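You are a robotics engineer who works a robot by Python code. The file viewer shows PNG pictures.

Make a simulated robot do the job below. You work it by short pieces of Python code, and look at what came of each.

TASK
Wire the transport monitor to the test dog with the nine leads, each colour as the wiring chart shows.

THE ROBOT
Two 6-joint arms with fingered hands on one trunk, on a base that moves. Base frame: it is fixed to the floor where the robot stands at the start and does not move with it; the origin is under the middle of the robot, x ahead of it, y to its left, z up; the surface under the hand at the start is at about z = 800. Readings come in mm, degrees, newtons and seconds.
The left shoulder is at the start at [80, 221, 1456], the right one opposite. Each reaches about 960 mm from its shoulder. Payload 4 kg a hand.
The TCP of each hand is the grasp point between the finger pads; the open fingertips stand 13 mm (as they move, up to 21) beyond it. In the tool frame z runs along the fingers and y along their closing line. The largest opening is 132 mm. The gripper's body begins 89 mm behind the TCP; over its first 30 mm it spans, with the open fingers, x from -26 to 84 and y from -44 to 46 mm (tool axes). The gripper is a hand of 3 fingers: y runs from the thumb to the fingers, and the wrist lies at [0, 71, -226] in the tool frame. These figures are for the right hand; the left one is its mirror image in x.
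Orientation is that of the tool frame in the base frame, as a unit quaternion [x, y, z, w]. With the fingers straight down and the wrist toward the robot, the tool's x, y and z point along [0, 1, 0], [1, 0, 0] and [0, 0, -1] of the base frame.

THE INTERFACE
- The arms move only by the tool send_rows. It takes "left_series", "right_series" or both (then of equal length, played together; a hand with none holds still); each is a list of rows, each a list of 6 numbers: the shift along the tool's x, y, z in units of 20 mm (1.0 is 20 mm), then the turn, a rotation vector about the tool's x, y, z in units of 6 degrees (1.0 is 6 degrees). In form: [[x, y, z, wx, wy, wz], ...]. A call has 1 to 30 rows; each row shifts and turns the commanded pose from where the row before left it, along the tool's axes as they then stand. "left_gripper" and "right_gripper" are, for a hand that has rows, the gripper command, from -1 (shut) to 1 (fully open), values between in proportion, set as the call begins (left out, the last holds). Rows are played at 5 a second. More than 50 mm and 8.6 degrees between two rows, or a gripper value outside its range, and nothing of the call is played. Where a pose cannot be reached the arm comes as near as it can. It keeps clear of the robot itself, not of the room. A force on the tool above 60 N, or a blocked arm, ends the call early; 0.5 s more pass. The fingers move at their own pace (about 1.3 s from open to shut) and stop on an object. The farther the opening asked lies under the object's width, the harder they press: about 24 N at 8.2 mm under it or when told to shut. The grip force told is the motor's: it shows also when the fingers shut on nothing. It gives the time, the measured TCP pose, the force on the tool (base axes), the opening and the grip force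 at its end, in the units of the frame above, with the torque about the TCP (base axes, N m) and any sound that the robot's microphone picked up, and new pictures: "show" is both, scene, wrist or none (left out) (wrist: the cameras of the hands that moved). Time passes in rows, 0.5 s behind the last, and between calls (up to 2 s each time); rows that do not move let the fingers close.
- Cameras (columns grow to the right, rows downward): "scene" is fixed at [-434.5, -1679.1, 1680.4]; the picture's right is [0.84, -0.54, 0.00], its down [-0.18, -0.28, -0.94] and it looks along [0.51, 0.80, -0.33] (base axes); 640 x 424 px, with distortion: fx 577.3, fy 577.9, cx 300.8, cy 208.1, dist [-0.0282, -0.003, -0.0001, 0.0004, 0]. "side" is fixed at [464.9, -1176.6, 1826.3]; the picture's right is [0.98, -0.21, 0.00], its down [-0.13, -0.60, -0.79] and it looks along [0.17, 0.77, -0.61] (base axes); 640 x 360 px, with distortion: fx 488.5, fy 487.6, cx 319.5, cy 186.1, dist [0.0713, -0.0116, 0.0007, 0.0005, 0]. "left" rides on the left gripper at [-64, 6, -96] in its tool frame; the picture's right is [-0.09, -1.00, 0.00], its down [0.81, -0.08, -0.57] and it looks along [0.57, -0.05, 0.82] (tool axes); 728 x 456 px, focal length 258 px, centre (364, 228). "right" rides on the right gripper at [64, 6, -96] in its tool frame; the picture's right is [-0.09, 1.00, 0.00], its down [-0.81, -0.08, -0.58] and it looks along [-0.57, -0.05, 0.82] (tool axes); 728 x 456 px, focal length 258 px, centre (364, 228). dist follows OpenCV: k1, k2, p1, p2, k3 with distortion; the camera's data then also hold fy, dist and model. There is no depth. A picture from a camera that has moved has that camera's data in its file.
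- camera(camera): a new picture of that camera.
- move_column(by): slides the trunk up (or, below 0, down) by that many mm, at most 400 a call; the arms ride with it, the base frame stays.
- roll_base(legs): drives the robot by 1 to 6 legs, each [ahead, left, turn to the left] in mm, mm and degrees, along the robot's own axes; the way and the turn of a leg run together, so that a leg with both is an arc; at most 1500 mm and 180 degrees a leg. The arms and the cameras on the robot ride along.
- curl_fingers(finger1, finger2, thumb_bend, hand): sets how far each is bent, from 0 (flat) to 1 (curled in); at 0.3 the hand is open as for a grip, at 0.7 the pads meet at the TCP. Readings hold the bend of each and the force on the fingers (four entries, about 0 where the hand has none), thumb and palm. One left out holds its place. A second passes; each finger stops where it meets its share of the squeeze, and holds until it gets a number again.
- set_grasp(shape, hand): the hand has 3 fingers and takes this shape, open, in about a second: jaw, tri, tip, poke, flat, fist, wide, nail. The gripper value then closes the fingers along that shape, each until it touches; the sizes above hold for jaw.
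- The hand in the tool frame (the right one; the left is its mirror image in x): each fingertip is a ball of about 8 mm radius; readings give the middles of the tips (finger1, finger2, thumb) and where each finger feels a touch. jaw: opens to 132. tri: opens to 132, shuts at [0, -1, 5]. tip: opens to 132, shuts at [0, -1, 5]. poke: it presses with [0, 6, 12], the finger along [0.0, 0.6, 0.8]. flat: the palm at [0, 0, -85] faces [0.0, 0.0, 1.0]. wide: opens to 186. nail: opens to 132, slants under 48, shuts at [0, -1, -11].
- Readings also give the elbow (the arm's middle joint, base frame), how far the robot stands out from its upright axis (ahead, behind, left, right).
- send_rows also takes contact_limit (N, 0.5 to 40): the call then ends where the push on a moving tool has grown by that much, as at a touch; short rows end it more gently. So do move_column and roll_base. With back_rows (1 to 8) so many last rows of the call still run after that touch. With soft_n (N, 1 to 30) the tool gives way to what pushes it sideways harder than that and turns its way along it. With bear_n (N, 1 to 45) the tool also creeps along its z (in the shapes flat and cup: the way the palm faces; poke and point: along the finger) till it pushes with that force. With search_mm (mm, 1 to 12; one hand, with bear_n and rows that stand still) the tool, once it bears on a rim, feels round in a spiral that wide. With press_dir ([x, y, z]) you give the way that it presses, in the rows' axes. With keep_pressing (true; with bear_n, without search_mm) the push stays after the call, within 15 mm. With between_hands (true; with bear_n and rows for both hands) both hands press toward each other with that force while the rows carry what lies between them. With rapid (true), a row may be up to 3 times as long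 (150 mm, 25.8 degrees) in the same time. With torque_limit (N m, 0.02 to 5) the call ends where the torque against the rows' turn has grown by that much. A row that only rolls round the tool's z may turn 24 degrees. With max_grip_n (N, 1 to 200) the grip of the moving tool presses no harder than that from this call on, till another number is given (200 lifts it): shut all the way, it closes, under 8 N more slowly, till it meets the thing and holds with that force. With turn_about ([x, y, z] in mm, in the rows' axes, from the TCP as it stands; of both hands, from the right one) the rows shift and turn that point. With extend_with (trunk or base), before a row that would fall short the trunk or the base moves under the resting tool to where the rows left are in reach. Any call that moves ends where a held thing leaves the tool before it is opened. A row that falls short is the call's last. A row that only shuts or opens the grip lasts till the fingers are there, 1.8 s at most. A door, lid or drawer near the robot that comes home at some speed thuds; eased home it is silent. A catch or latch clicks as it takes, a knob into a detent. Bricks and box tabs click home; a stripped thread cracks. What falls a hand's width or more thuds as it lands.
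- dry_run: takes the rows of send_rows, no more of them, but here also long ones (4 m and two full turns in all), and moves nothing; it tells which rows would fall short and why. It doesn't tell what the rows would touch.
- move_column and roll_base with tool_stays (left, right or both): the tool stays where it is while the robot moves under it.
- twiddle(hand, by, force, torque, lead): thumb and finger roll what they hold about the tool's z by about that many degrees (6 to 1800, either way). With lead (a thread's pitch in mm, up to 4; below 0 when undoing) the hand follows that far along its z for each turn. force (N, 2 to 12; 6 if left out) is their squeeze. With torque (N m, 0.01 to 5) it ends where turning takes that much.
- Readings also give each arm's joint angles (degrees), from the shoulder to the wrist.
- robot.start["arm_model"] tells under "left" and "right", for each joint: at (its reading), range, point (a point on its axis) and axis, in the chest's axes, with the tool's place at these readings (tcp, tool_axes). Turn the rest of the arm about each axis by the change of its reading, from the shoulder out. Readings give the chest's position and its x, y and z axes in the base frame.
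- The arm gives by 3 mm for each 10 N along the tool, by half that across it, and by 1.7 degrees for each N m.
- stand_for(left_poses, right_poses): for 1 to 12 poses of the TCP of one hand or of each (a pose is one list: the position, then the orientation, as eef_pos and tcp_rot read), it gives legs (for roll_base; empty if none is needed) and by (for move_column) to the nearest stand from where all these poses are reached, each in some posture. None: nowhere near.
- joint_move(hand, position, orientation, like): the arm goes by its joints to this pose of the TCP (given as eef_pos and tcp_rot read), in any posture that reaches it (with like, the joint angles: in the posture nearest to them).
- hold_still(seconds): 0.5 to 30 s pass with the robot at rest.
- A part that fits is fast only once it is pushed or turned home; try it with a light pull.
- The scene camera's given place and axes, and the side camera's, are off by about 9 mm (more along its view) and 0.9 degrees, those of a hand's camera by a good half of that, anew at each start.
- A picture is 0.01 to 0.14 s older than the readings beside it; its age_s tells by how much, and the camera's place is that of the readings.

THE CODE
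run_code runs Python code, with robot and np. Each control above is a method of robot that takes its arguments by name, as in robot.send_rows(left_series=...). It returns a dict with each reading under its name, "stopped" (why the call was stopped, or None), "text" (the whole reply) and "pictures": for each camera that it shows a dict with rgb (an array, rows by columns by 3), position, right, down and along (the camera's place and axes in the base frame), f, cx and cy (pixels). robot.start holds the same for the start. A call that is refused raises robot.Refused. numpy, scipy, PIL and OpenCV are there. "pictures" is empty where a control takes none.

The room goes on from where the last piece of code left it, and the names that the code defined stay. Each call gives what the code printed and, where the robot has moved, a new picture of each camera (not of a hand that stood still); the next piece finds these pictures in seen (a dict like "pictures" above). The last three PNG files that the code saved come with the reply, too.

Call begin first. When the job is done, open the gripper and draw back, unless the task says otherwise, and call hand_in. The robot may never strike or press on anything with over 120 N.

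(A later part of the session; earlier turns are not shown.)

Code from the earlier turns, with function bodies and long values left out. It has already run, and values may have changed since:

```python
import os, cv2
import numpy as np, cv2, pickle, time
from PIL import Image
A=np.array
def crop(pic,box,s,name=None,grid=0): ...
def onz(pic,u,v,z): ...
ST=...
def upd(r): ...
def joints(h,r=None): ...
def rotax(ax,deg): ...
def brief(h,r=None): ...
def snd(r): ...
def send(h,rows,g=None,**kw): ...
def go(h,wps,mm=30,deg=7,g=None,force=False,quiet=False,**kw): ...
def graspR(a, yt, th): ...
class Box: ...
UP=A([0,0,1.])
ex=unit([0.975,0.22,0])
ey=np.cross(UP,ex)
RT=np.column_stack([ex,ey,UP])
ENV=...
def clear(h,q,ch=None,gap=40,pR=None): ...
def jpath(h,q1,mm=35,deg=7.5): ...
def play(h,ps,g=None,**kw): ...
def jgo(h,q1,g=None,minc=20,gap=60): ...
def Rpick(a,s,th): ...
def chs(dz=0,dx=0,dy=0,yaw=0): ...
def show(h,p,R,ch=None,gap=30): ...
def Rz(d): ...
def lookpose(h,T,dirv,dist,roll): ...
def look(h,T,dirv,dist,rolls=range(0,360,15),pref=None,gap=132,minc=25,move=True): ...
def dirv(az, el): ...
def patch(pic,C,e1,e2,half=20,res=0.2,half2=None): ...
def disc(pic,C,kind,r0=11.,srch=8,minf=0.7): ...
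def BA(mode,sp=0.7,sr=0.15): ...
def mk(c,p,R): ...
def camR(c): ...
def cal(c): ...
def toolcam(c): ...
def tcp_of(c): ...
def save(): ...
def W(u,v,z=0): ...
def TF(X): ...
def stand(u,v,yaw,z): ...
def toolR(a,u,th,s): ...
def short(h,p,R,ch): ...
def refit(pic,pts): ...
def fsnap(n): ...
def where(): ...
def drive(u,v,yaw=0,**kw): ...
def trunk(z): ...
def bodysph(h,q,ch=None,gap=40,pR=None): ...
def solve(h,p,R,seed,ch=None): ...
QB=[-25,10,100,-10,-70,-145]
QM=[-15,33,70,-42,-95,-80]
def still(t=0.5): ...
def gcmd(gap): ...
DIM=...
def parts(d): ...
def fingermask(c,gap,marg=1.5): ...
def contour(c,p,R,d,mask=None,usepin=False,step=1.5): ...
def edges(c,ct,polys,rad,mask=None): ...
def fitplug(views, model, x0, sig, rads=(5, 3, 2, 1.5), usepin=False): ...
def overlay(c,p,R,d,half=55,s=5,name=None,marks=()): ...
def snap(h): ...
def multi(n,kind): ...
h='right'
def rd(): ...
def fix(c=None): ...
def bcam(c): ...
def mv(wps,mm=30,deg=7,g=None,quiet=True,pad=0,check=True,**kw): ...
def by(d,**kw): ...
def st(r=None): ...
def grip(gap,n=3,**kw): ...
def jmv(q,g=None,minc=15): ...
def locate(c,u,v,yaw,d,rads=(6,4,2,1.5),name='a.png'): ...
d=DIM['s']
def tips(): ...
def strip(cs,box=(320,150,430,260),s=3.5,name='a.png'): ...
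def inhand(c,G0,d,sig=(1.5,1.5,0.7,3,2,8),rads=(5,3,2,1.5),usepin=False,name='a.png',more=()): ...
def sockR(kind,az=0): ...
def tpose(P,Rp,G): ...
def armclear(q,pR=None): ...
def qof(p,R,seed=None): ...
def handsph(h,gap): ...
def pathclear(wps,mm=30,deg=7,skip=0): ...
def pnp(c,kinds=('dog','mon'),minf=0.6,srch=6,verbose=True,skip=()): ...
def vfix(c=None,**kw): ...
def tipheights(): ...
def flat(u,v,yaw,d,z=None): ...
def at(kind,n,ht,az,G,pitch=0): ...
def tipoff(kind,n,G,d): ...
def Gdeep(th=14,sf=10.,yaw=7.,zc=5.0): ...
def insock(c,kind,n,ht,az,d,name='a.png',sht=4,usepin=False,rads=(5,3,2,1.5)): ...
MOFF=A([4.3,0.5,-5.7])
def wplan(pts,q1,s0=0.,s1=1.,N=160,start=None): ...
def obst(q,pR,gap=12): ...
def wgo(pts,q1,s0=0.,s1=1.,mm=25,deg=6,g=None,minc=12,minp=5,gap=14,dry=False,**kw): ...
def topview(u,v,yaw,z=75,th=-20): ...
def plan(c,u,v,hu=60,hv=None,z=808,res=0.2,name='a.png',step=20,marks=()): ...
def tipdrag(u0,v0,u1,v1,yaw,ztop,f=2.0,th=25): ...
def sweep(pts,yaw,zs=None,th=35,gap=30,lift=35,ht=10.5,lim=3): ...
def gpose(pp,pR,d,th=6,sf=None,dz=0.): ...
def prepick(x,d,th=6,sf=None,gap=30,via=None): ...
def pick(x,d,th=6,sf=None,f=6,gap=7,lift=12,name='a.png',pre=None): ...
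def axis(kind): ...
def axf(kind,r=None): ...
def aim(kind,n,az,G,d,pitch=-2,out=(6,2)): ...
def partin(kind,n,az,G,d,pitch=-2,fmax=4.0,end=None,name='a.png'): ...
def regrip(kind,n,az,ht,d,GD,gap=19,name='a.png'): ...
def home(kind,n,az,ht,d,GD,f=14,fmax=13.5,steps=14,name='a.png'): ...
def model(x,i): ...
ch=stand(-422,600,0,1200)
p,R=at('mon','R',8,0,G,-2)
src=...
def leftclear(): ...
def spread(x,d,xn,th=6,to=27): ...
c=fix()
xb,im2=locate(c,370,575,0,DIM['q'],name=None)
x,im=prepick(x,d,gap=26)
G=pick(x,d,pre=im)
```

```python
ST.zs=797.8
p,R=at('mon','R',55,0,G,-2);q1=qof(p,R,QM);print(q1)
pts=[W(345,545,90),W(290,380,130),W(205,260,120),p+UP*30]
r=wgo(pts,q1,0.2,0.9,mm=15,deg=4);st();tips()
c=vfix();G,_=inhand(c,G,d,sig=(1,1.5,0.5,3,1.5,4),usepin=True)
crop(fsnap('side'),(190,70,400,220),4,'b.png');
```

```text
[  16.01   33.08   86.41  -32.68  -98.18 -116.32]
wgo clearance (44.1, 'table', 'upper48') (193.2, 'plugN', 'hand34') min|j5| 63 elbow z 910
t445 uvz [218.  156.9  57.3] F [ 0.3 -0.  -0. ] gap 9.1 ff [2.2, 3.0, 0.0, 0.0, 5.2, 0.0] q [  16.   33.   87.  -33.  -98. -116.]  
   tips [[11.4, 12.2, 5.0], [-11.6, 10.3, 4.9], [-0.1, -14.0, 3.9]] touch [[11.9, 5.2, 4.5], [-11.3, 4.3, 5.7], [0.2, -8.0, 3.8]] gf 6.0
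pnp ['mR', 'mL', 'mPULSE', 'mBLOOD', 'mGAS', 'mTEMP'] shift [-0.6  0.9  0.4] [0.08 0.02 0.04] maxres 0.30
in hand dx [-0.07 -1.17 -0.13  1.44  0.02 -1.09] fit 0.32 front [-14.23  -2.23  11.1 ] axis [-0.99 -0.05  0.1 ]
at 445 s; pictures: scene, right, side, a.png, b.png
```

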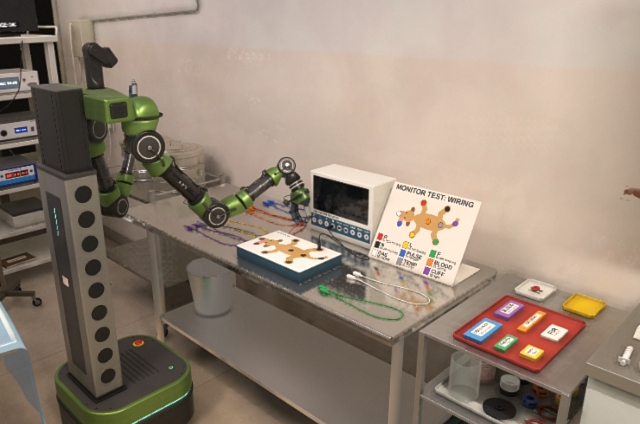

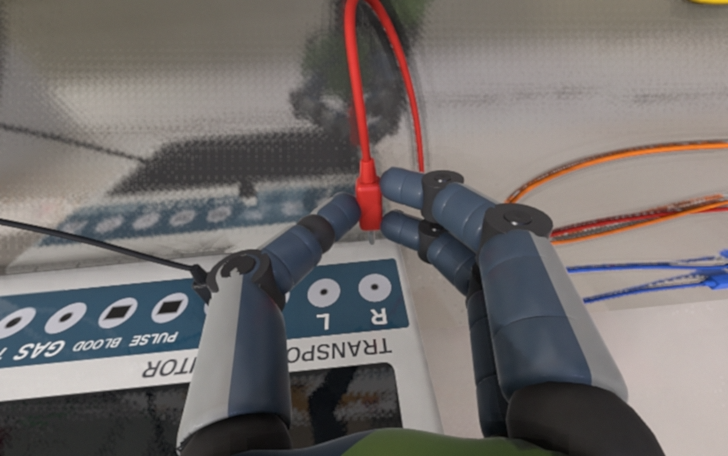

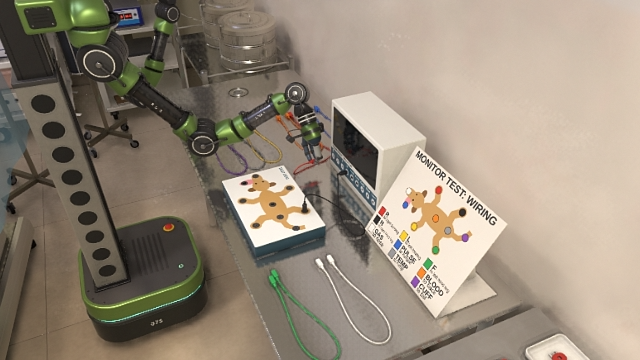

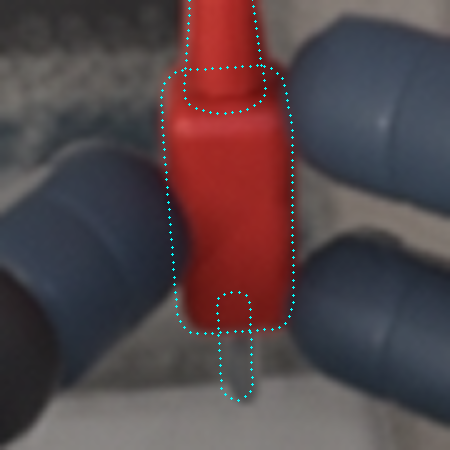

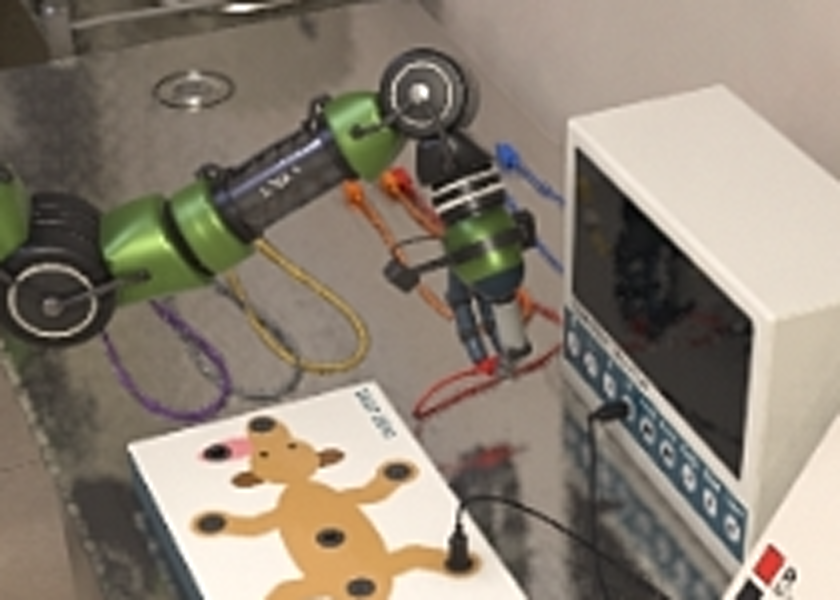

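```python
src = r'''
def plugin(kind,n,az,G,d,GD=None,pitch=-2,fmax=5.2,gap=19,mind=4.5,fh=13.5,f=14):
    GD=GD or Gdeep()
    ht=partin(kind,n,az,G,d,pitch,fmax,name='t0.png');ims=[A(Image.open('t0.png'))]
    res=None
    if d['pl']-ht>=mind:
        xs=regrip(kind,n,az,ht,d,GD,gap,name='t1.png');ims.append(A(Image.open('t1.png')))
        if abs(xs[0]-ht)<2.5:
            res=home(kind,n,az,xs[0],d,GD,f=f,fmax=fh,name='t2.png');ims.append(A(Image.open('t2.png')))
    im=np.hstack(ims);Image.fromarray(cv2.resize(im,None,fx=.7,fy=.7,interpolation=cv2.INTER_AREA)).save('a.png')
    for t in('t0.png','t1.png','t2.png'):
        if os.path.exists(t):os.remove(t)
    return res
def leave(kind,gap=20,back=80):
    grip(gap,5,max_grip_n=200);p,R=ST.B
    if kind=='mon':mv([(p-R[:,2]*35,R),(p-R[:,2]*back-ex*25,R)],mm=15)
    else:mv([(p-R[:,2]*35,R),(p-R[:,2]*55+UP*60,R)],mm=15)
import os
'''
open('h24.py','w').write(src); exec(src)
res=plugin('mon','R',0,G,d)
if res and res[0]:
    leave('mon')
    q=qof(*topview(300,520,0,z=70,th=-15),QB)
    wgo([W(190,240,190),W(270,450,170)],q,0.1,0.9,g=gcmd(80),gap=80)
    c=fix();plan(c,310,540,70,70,name='b.png')
```

```text
tip [-1.7  0.3 -0.4]
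in hand dx [-0.88  0.51 -0.11  0.28 -0.07 -0.78] fit 0.32 front [-13.36  -1.92  11.1 ] axis [-0.99 -0.07  0.1 ]
forces [0.5, 1.1, 2.7, 3.3, 4.0, 4.1] tip [ 6.9 -0.2  0. ] 
t453 uvz [268.4 156.4  56.9] F [-4.1 -0.9  0.4] gap 9.0 ff [3.2, 2.8, 0.0, 0.0, 7.0, 0.0] q [  14.   40.   74.  -34.  -93. -113.]  
in socket: stands out 7.6 roll,pitch,yaw [ 1.11 -0.33  0.06] fit 0.29
t460 uvz [259.4 156.1  51.4] F [ 0.3 -0.5  0.1] gap 7.7 ff [5.8, 6.4, 0.0, 0.1, 13.7, 0.0] q [  14.   33.   84.  -34.  -88. -114.]  
forces [4.2, 6.3, 8.7, 9.4, '8.3*', 11.3] heard: snap
t466 uvz [268.2 155.8  52.8] F [-11.3  -0.8   0.9] gap 8.3 ff [7.8, 7.0, 0.0, 0.0, 14.8, 0.0] q [  14.   35.   81.  -34.  -87. -113.]  
in socket: stands out 0.4 roll,pitch,yaw [-0.73 -0.1  -0.66] fit 0.32
t467 uvz [267.9 154.9  52.4] F [-1.  -2.4 -0.1] gap 8.3 ff [6.1, 6.5, 0.1, 0.0, 14.9, 0.0] q [  14.   34.   82.  -34.  -87. -113.]  
wgo clearance (52.9, 'table', 'upper48') (207.1, 'plugN', 'hand26') min|j5| 78 elbow z 919
at 475 s; pictures: scene, right, side, a.png, b.png
```

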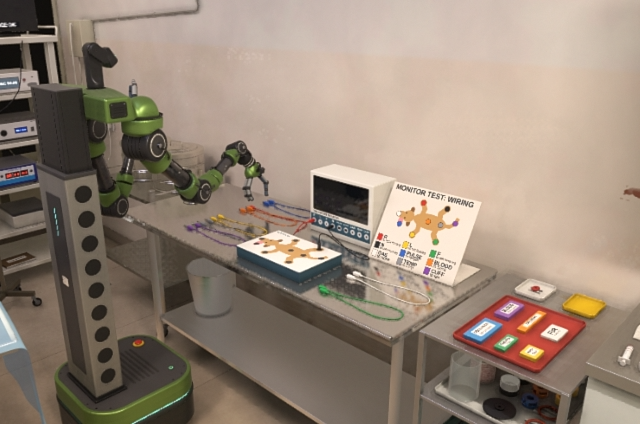

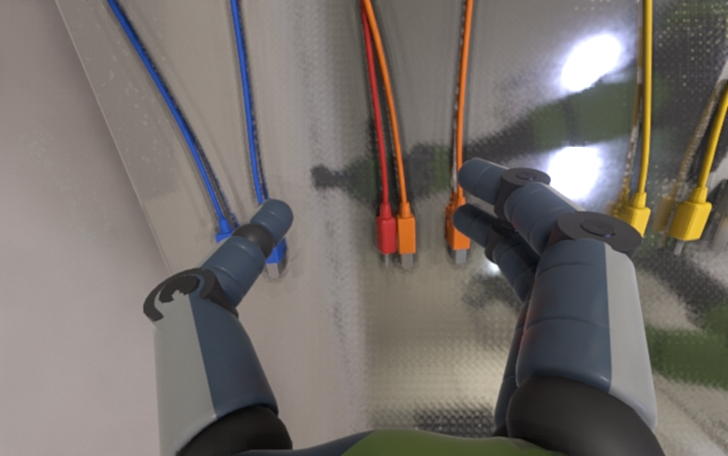

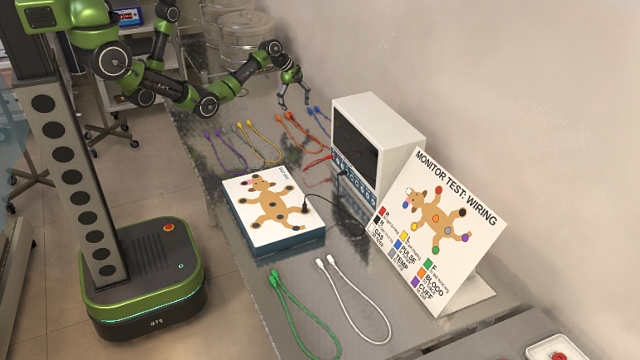

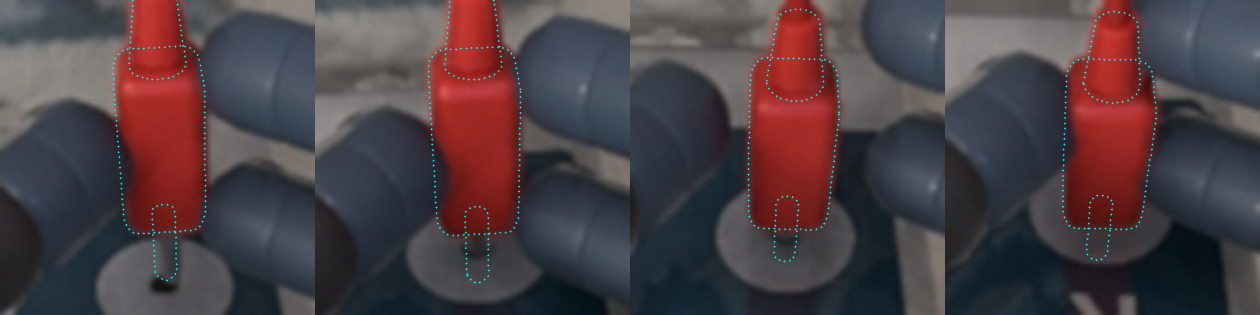

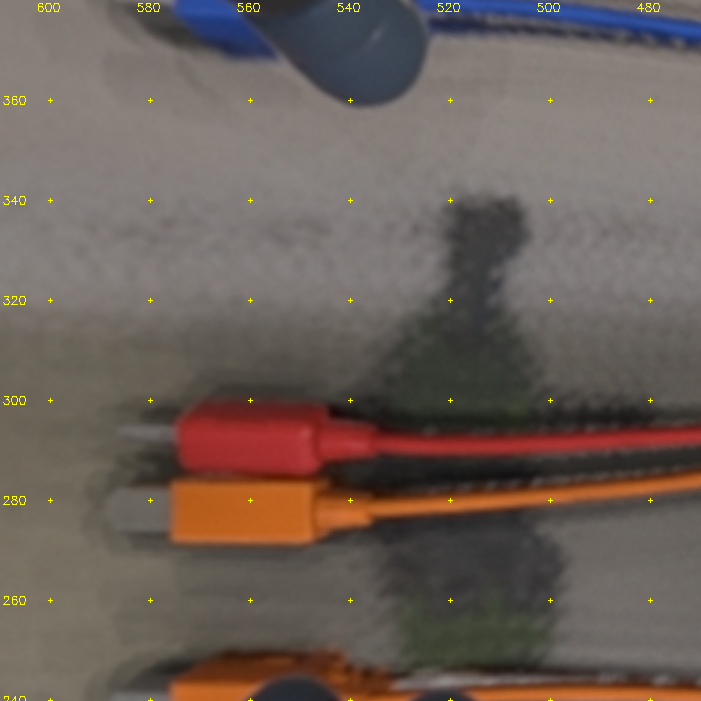

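```python
src = r'''
def tpos(i):
    t=A(ST.r['right_fingertips'][i],float);t[0]=(12,-12,0)[i];return t
def tsweep(pts,yaw,gap=60,ht=11.8,lift=30,lim=3,roll=4,th=0):
    """thumb centre along the points"""
    R=Rz(yaw)@rotax(ey,roll)@toolR(ey,UP,th,-1);grip(gap,5,max_grip_n=200);t=tpos(2)
    PP=[W(u,v,ST.zs-800+ht)-R@t for u,v in pts]
    mv([(PP[0]+UP*lift,R),(PP[0]+UP*13,R)],pad=1)
    r=mv((PP[0],R),mm=2.5,contact_limit=2)
    dz=ST.B[0][2]-PP[0][2]+(0.7 if r['stopped'] else 0)
    if r['stopped']:print('stopped %.1f high'%dz)
    mv([(p+UP*dz,R) for p in PP[1:]],mm=4,contact_limit=lim)
    by([0,0,lift])
def troll(x,d,s0=1.5,dist=19,f=2.5,gap=60,roll=4):
    """roll the plug over toward the fingers' side with the thumb on its top"""
    pp,pR=flat(*x,d);R=Rz(x[2])@rotax(ey,roll)@toolR(ey,UP,0,-1);grip(gap,5,max_grip_n=200);t=tpos(2)
    mv((pp-pR[:,0]*13+UP*34-R@t+pR[:,1]*-22,R),pad=2)
    c=fix();x,im=locate(c,*x,d,rads=(5,3,2,1.5),name=None);pp,pR=flat(*x,d)
    P0=pp-pR[:,0]*13+pR[:,1]*(6-s0)+UP*(6+10.8)-R@t
    mv([(P0+UP*12,R),(P0+UP*4,R)],pad=1)
    mv((P0-UP*5,R),mm=1.2,contact_limit=1.6);print('touch',(ST.B[0]-P0)[2].round(1))
    for k in range(4):
        r=by([0,0,-0.5],pad=3)
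        if r['right_mean force'][2]>f-0.5:break
    cs=[snap(h)];fs=[]
    for k in range(5):
        fz=ST.r['right_mean force'][2];dz=np.clip((fz-f)*0.3,-0.8,0.8)
        r=by(pR[:,1]*dist/5+UP*dz,mm=1.3,pad=2);fs.append((A(r['right_mean force'])@RT).round(1).tolist())
        if k%2:cs.append(snap(h))
    by([0,0,20],mm=5);print(fs);return cs
'''
open('h25.py','w').write(src); exec(src)
dq=DIM['q']
xo,_=locate(c,278,575.5,0,dq,name=None);xn,_=locate(c,240,575.5,0,dq,name=None)
tsweep([((xo[0]+xn[0])/2-1,xn[1]-16),(xn[0]-32,xn[1]-16)],0)
cs=troll(xo,dq)
mv(topview(262,545,0,z=55,th=-15),g=gcmd(80),pad=2)
c=fix();plan(c,250,555,70,55,name='b.png');strip(cs,box=(230,140,370,260),s=3)
```

```text
plug [277.78 574.92  -0.93] fit 0.27
plug [238.33 574.86   6.09] fit 0.27
plug [278.41 574.99  -0.71] fit 0.26
t490 uvz [235.7 563.9  27.8] F [ 0.  -0.4  0.9] gap 59.1 ff [0.1, 0.0, 0.0, 0.1, 0.4, 0.0] q [ -21.   33.   82.  -13.  -81. -160.] STOP:stopped in row 8 (right hand): the force on the tool changed by as much as was asked; the commanded pose now l 
touch 0.0
[[0.6, 0.1, 2.0], [-1.1, 0.1, 2.6], [-0.4, 0.1, 0.1], [0.2, 0.0, -0.1], [-0.5, -0.4, -0.0]]
at 501 s; pictures: scene, right, side, b.png, a.png
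```

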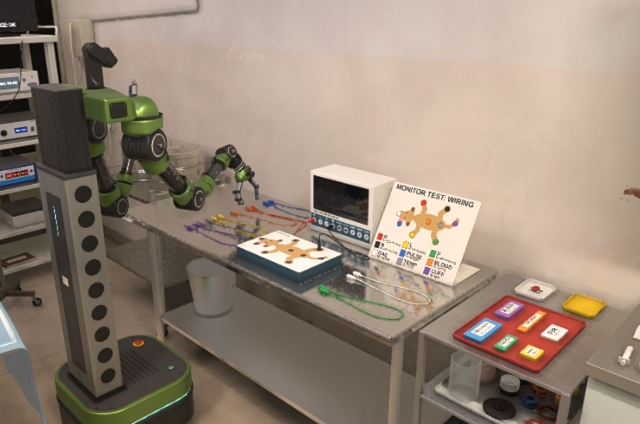

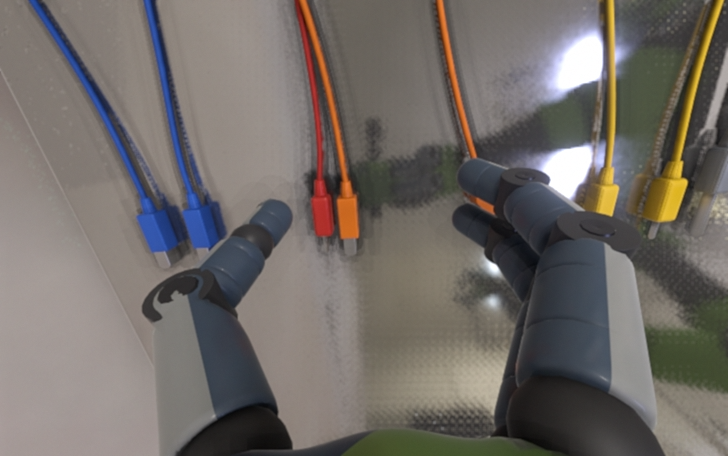

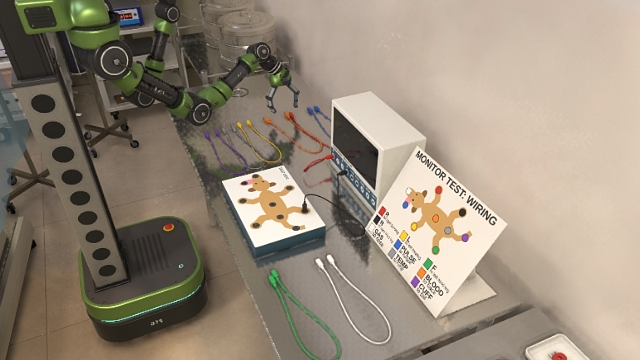

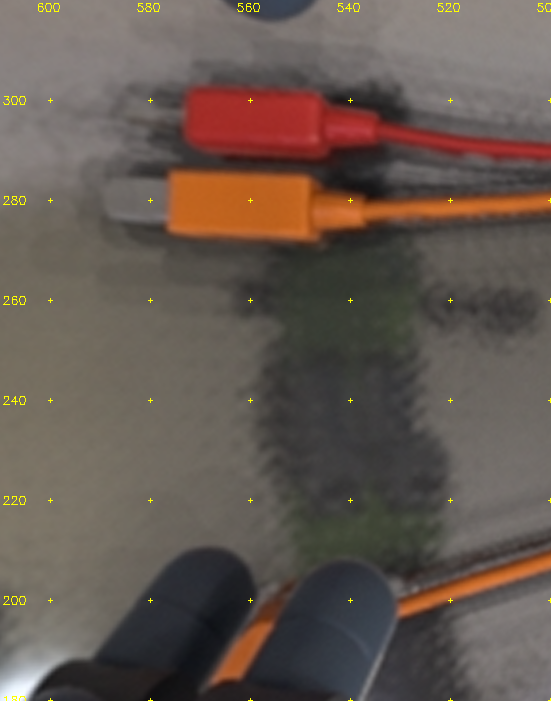

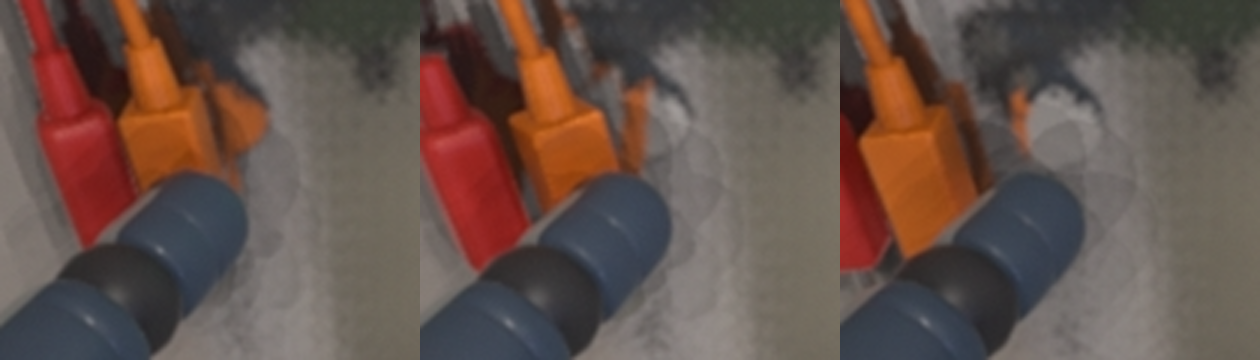

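```python
mv(topview(262,545,0,z=90,th=0))
upd(robot.set_grasp(shape='poke',hand=h));still();tips();print(ST.r['right_bend'])
c=snap(h);crop(fsnap('side'),(240,50,340,130),7,'a.png');
```

```text
tips [[12.4, 14.6, -20.4], [-11.8, 14.7, -21.0], [-0.2, 27.0, -13.0]] touch None gf 0.1
[0.74, 0.74, 0.74]
at 504 s; pictures: scene, right, side, a.png
```

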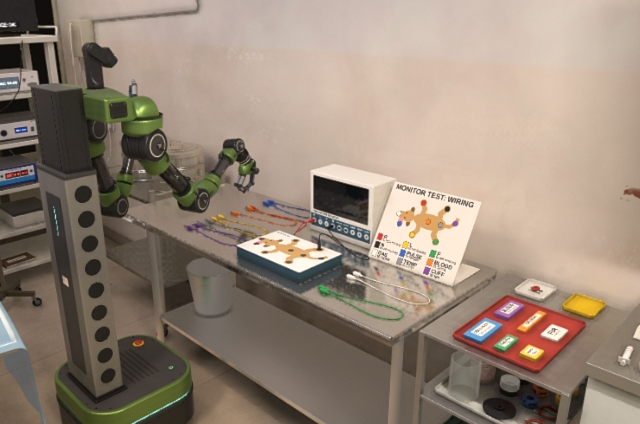

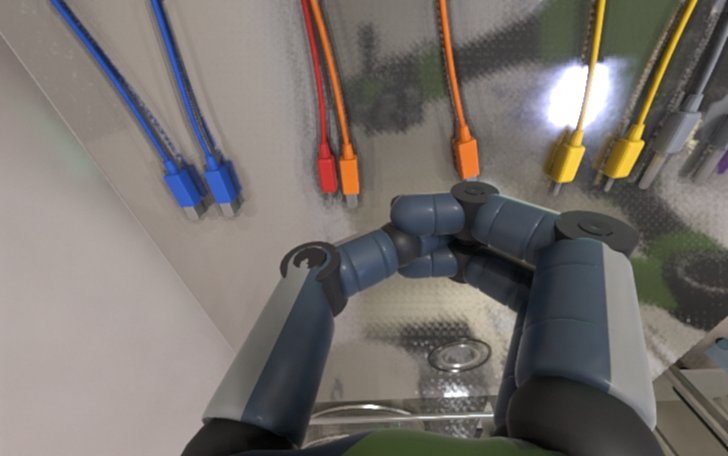

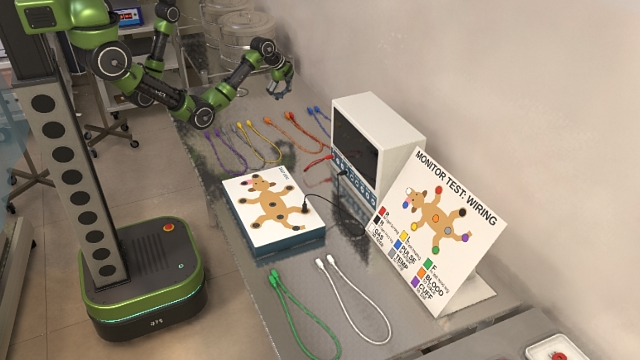

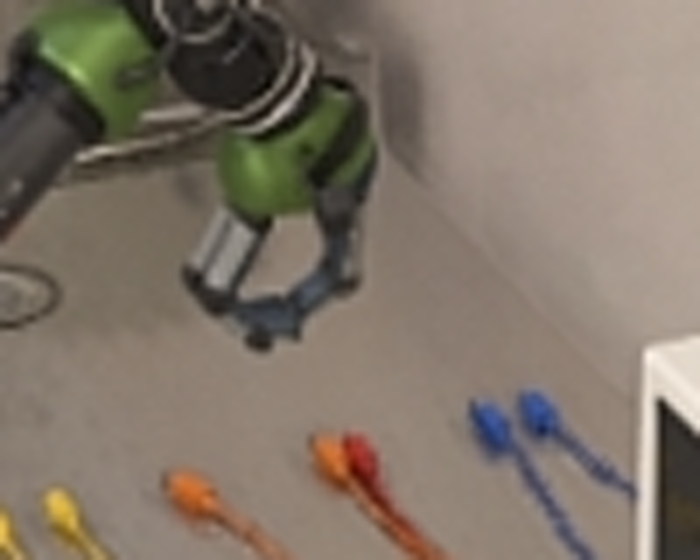

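```python
upd(robot.set_grasp(shape='jaw',hand=h));still();tips();print(ST.r['right_bend'])
mv(topview(300,560,0,z=110,th=0))
cs=[]
for b in(0.22,0.15):
    upd(robot.curl_fingers(finger1=b,finger2=0.05,thumb_bend=b,hand=h));still();tips();print(ST.r['right_bend'])
    cs.append(crop(fsnap('side'),(240,40,350,130),5))
Image.fromarray(np.hstack(cs)).save('a.png')
```

```text
tips [[11.5, 74.6, 5.3], [-11.6, 73.9, 4.5], [0.1, -74.5, 3.1]] touch None gf 0.0
[0.3, 0.3, 0.3]
   tips [[11.6, 82.2, 1.8], [-12.3, 98.3, -9.4], [0.3, -83.5, 0.4]] touch None gf 0.0
[0.22, 0.04, 0.2]
   tips [[11.8, 89.1, -2.3], [-12.3, 98.3, -9.4], [-0.3, -91.4, -4.0]] touch None gf 0.1
[0.15, 0.04, 0.04]
at 509 s; pictures: scene, right, side, a.png
```

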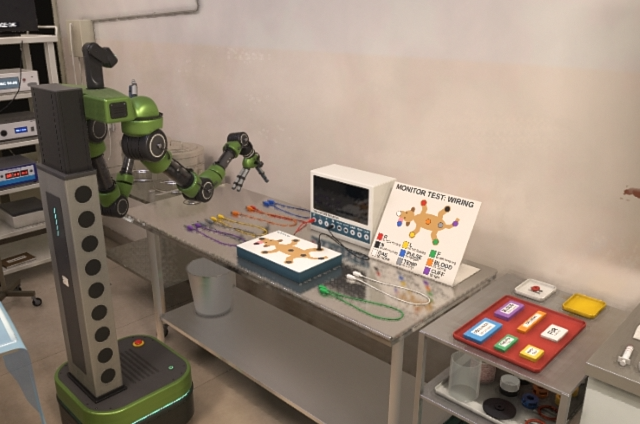

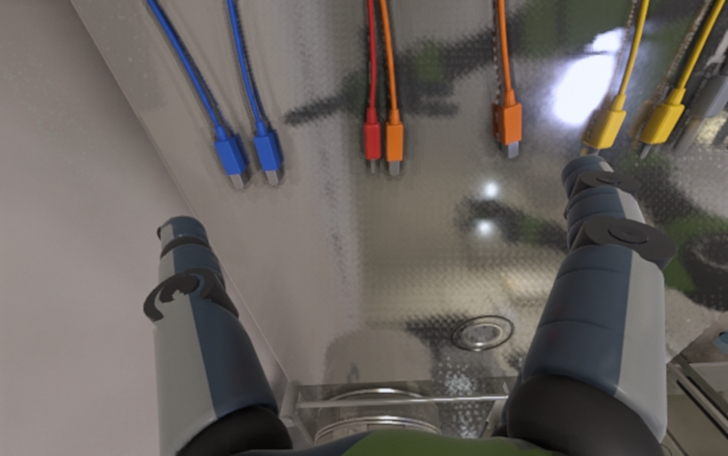

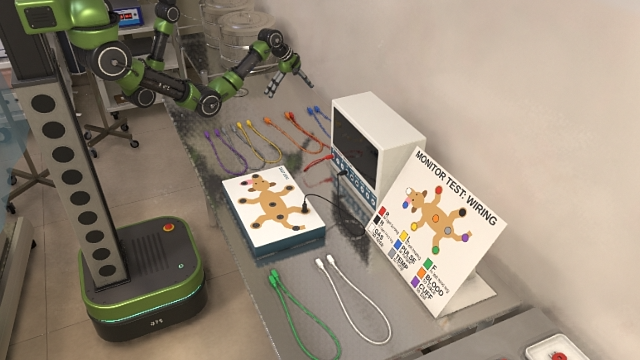

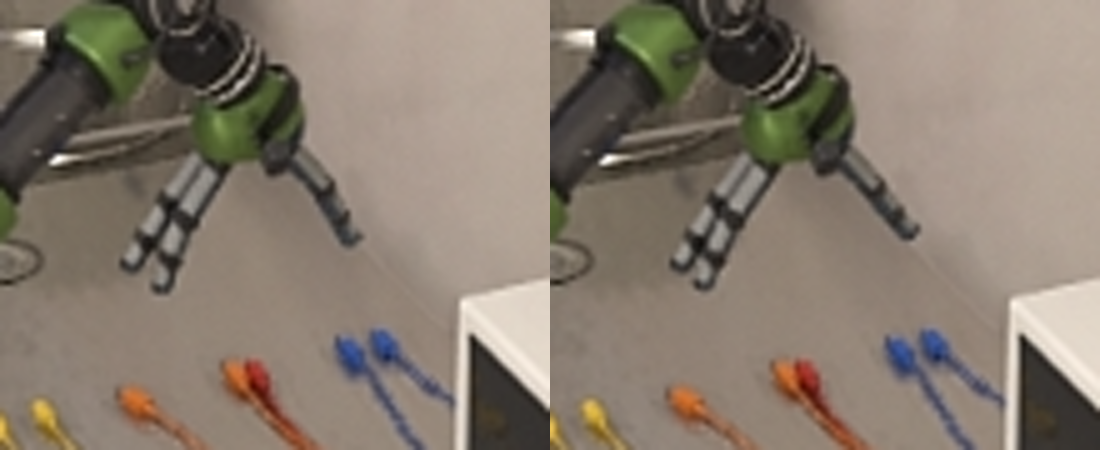

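```python
src = r'''
def splay():
    upd(robot.curl_fingers(finger1=0.05,finger2=0.05,thumb_bend=0.15,hand=h));still();return tpos(2)
def padon(x,d,lat,f=2.5,roll=4,t=None,s=13):
    """thumb pad on the plug's top, lat mm toward the fingers' side of its middle"""
    t=splay() if t is None else t
    pp,pR=flat(*x,d);R=Rz(x[2])@rotax(ey,roll)@toolR(ey,UP,0,-1)
    mv((pp-pR[:,0]*s+UP*40-R@t+pR[:,1]*-38,R),pad=2)
    c=fix();c['gap']=170;x,im=locate(c,*x,d,rads=(5,3,2,1.5),name=None);pp,pR=flat(*x,d)
    P0=pp-pR[:,0]*s+pR[:,1]*lat+UP*(6+9.3)-R@t
    mv([(P0+UP*14,R),(P0+UP*4,R)],pad=1)
    mv((P0-UP*6,R),mm=1.2,contact_limit=1.6);print('touch',(ST.B[0]-P0)[2].round(1))
    for k in range(5):
        r=by([0,0,-0.6],pad=3)
        if r['right_mean force'][2]>f-0.5:break
    tips();return pp,pR
def padmove(D,n=5,f=2.5):
    cs=[snap(h)];fs=[]
    for k in range(n):
        fz=ST.r['right_mean force'][2];dz=np.clip((fz-f)*0.4,-1.0,1.0)
        r=by(A(D)/n+UP*dz,mm=1.5,pad=2);fs.append((A(r['right_mean force'])@RT).round(1).tolist())
        if k%2:cs.append(snap(h))
    by([0,0,20],mm=5);print(fs);return cs
'''
open('h26.py','w').write(src); exec(src)
pp,pR=padon((279,576,-1),dq,3.5)
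cs=padmove(pR[:,1]*20)
mv(topview(262,545,0,z=55,th=-15),g=gcmd(90),pad=2)
c=fix();plan(c,275,560,40,45,name='b.png');strip(cs,box=(100,140,240,260),s=3)
```

```text
plug [279.64 576.4   -2.35] fit 0.24
t515 uvz [187.3 565.7  21.8] F [ 0.8 -0.1  1.6] gap 173.6 ff [0.0, 0.0, 0.0, 0.0, 1.9, 0.1] q [ -23.   26.   92.  -14.  -85. -159.] STOP:stopped in row 7 (right hand): the force on the tool changed by as much as was asked; the commanded pose now l 
touch 0.2
   tips [[12.1, 99.3, -8.9], [-12.3, 98.3, -9.4], [-0.3, -89.2, -3.4]] touch [None, None, [0.1, -90.3, 4.0]] gf 1.3
[[0.6, 0.3, 3.3], [-0.4, 0.6, 2.7], [-0.1, 0.0, 3.2], [-0.5, -0.0, 0.8], [-0.9, -0.1, 0.8]]
at 525 s; pictures: scene, right, side, b.png, a.png
```

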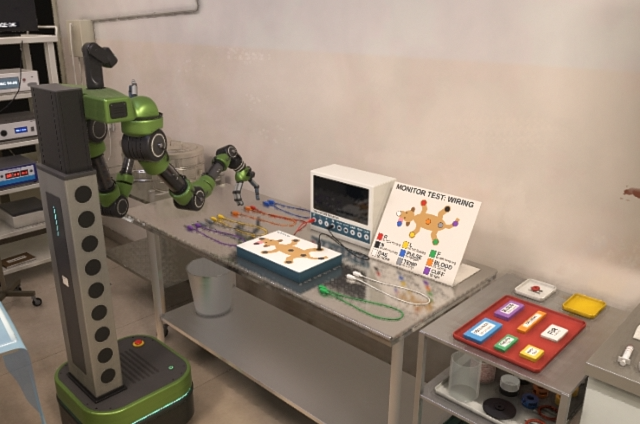

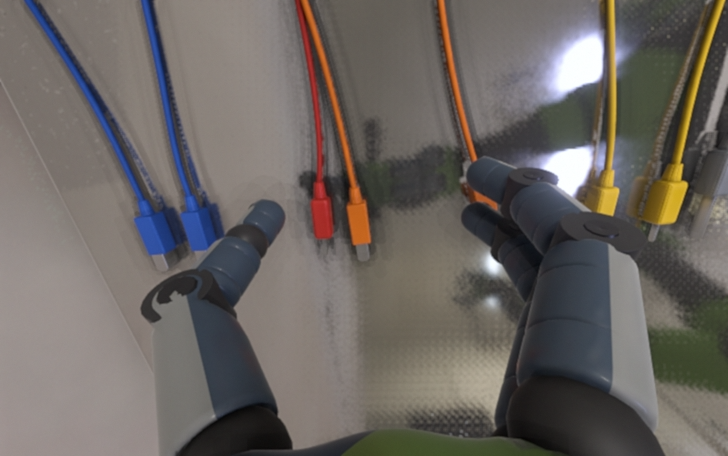

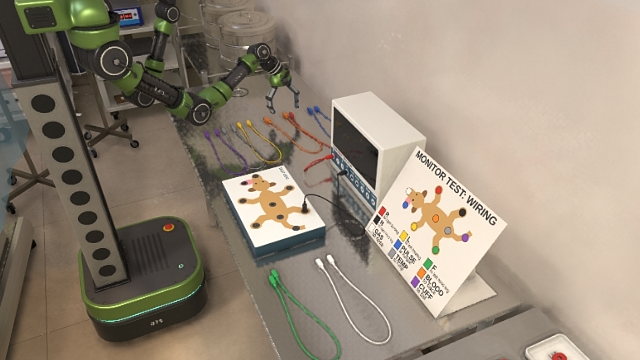

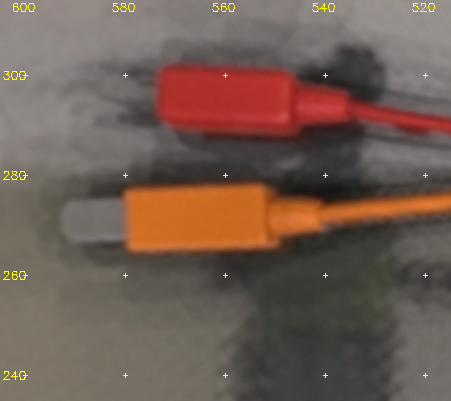

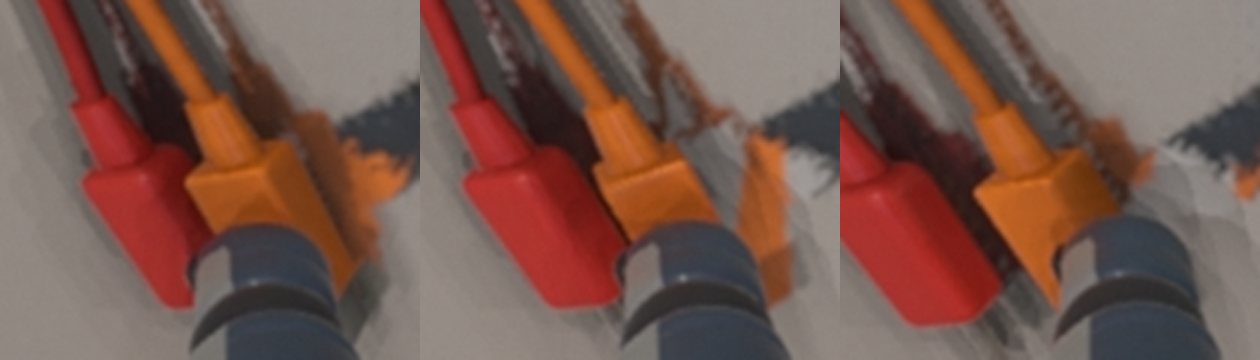

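```python
ims=[]
for k,cc in enumerate(cs):
    cb=cal(cc);out=[]
    for r0 in(0,25,50,75):
        def model(x,i):
            p,R=flat(x[0],x[1],x[2],dq);a=np.radians(x[3]);return p+UP*(6*(abs(np.cos(a))+abs(np.sin(a)))-6),R@rotax([1,0,0],-x[3]),dq
        m=np.zeros((456,728),np.uint8);m[213:]=1
        x,e=fitplug([(cb,m)],model,[279-(0,4,9)[k],577,0,r0],[5,3,5,15],rads=(5,3,2));out.append((round(e,3),x.round(1).tolist()))
    print(k,sorted(out))
strip(cs,box=(140,155,230,235),s=5)
```

```text
0 [(0.087, [279.5, 577.4, -0.0, 43.1]), (0.166, [278.1, 575.5, -5.1, 46.3]), (0.238, [276.8, 573.6, -2.2, 9.7]), (0.255, [276.3, 574.1, -2.7, 59.9])]
1 [(0.271, [274.8, 575.1, -1.4, 34.2]), (0.28, [274.6, 575.3, -1.0, 34.8]), (0.298, [275.8, 575.4, -3.2, 39.6]), (0.315, [275.7, 575.3, -3.0, 40.1])]
2 [(0.225, [271.9, 574.2, -0.6, 88.0]), (0.228, [271.9, 574.2, -0.7, 3.0]), (0.259, [271.4, 574.1, -0.4, 6.8]), (0.359, [271.1, 574.2, -1.0, 70.6])]
at 525 s; pictures: a.png
```

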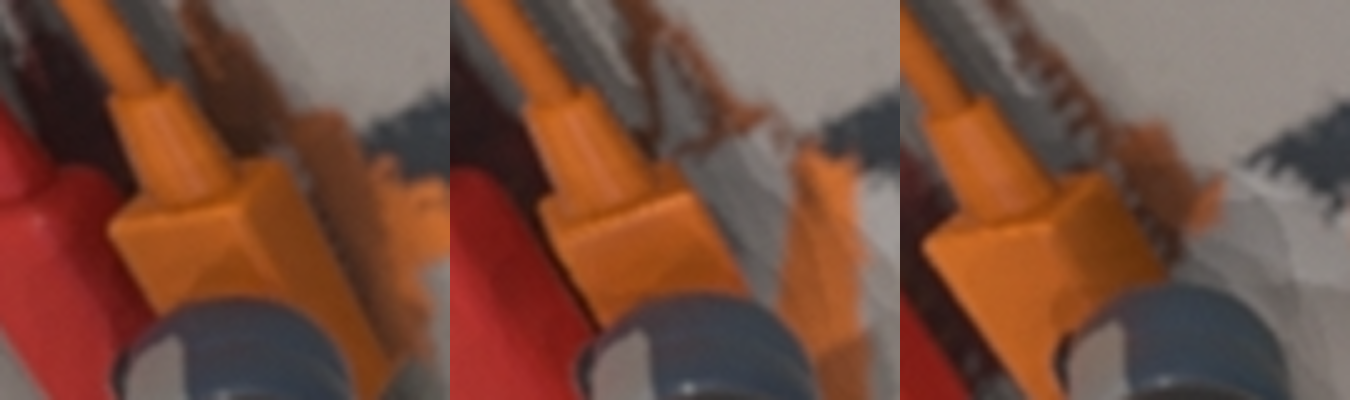

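```python
X=TF(onz(c,478,222,806));print(X)
tsweep([(284,561),(262,561)],0)
mv(topview(205,545,8,z=55,th=-15),g=gcmd(90),pad=2);c=fix()
xn,_=locate(c,192,574,14,dq,rads=(9,6,3,2),name='b.png')
```

```text
[192.9  572.01   6.  ]
Traceback (most recent call last):
  File "code74", line 4, in <module>
    mv(topview(205,545,8,z=55,th=-15),g=gcmd(90),pad=2);c=fix()
    ~~^^^^^^^^^^^^^^^^^^^^^^^^^^^^^^^^^^^^^^^^^^^^^^^^^
RuntimeError: path not reachable e=4.6 jump=4 q=[ -25.89   28.33   92.73  -22.65  -84.84 -172.  ]
at 532 s; pictures: scene, right, side
```

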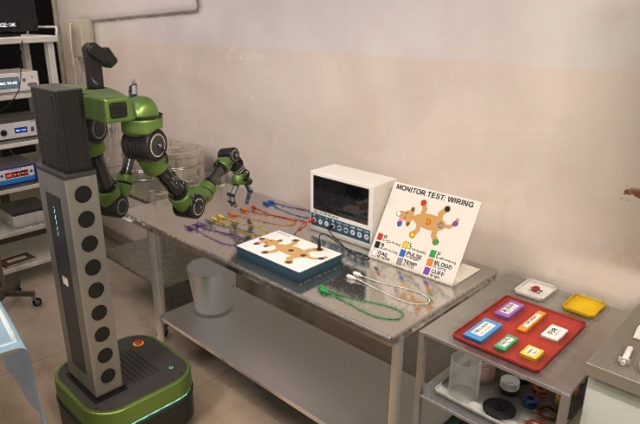

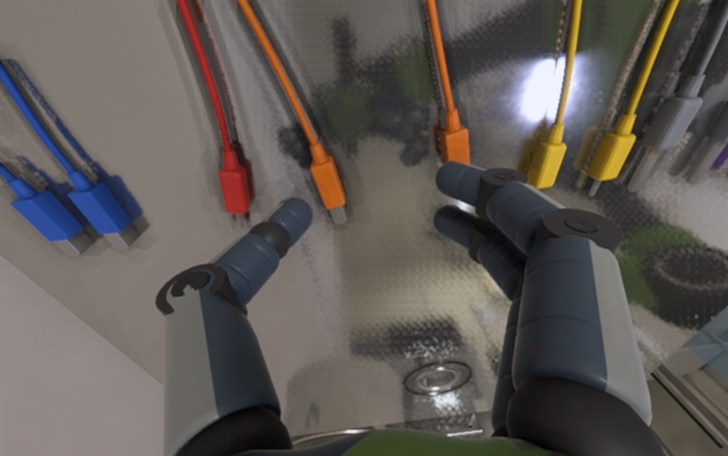

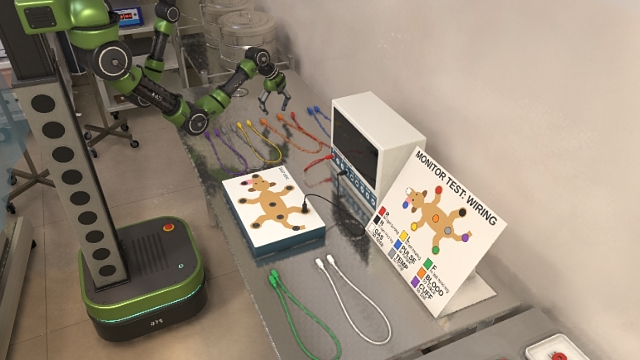

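```python
x,im=prepick((296,573,-3),d,gap=30,via=35)
G=pick(x,d,pre=im)
mv((ST.B[0]+ex*35-ey*40+UP*15,None),mm=12)
crop(fsnap('side'),(230,90,370,200),6,'b.png');
```

```text
plug [291.96 574.52   1.58] fit 0.38
t536 uvz [290.8 561.4  26.1] F [ 0.6 -0.1  1.6] gap 17.9 ff [0.0, 0.0, 0.0, 0.0, 1.6, 0.0] q [ -17.   38.   71.   -5.  -72. -163.] STOP:stopped in row 2 (right hand): the force on the tool changed by as much as was asked; the commanded pose now l 
t537 uvz [290.6 561.5  25.5] F [-0.3  0.1  0.5] gap 18.3 ff [0.1, 0.1, 0.0, 0.0, 0.0, 0.1] q [ -17.   39.   71.   -5.  -72. -163.] STOP:stopped in row 3 (right hand): the force on the tool changed by as much as was asked; the commanded pose now l 
touch 12.2 over plan
[0.0, 0.0, 0.1, 0.1, 0.3, 0.0] [None, None, [-0.6, -17.9, 12.7]]
in hand dx [ 3.46  1.09  0.06  0.07 -0.01 -0.75] fit 0.39 front [-15.82   0.68  11.29] axis [-0.99 -0.01  0.1 ]
t541 uvz [292.2 563.   36.1] F [-0.  -0.4 -0.4] gap 0.0 ff [3.0, 0.1, 0.1, 0.1, 3.9, 0.1] q [ -17.   39.   72.   -5.  -73. -163.]  
   tips [[11.6, 7.6, 5.9], [-11.8, 4.3, 4.1], [0.0, -5.8, 2.7]] touch [[6.6, 6.0, 13.4], None, [2.6, -4.8, 10.3]] gf 6.0
in hand dx [-0.18 -0.09 -0.09  2.33 -0.01 -6.5 ] fit 0.22 front [-15.49  -2.3   11.3 ] axis [-0.99 -0.13  0.1 ]
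at 542 s; pictures: scene, right, side, a.png, b.png
```

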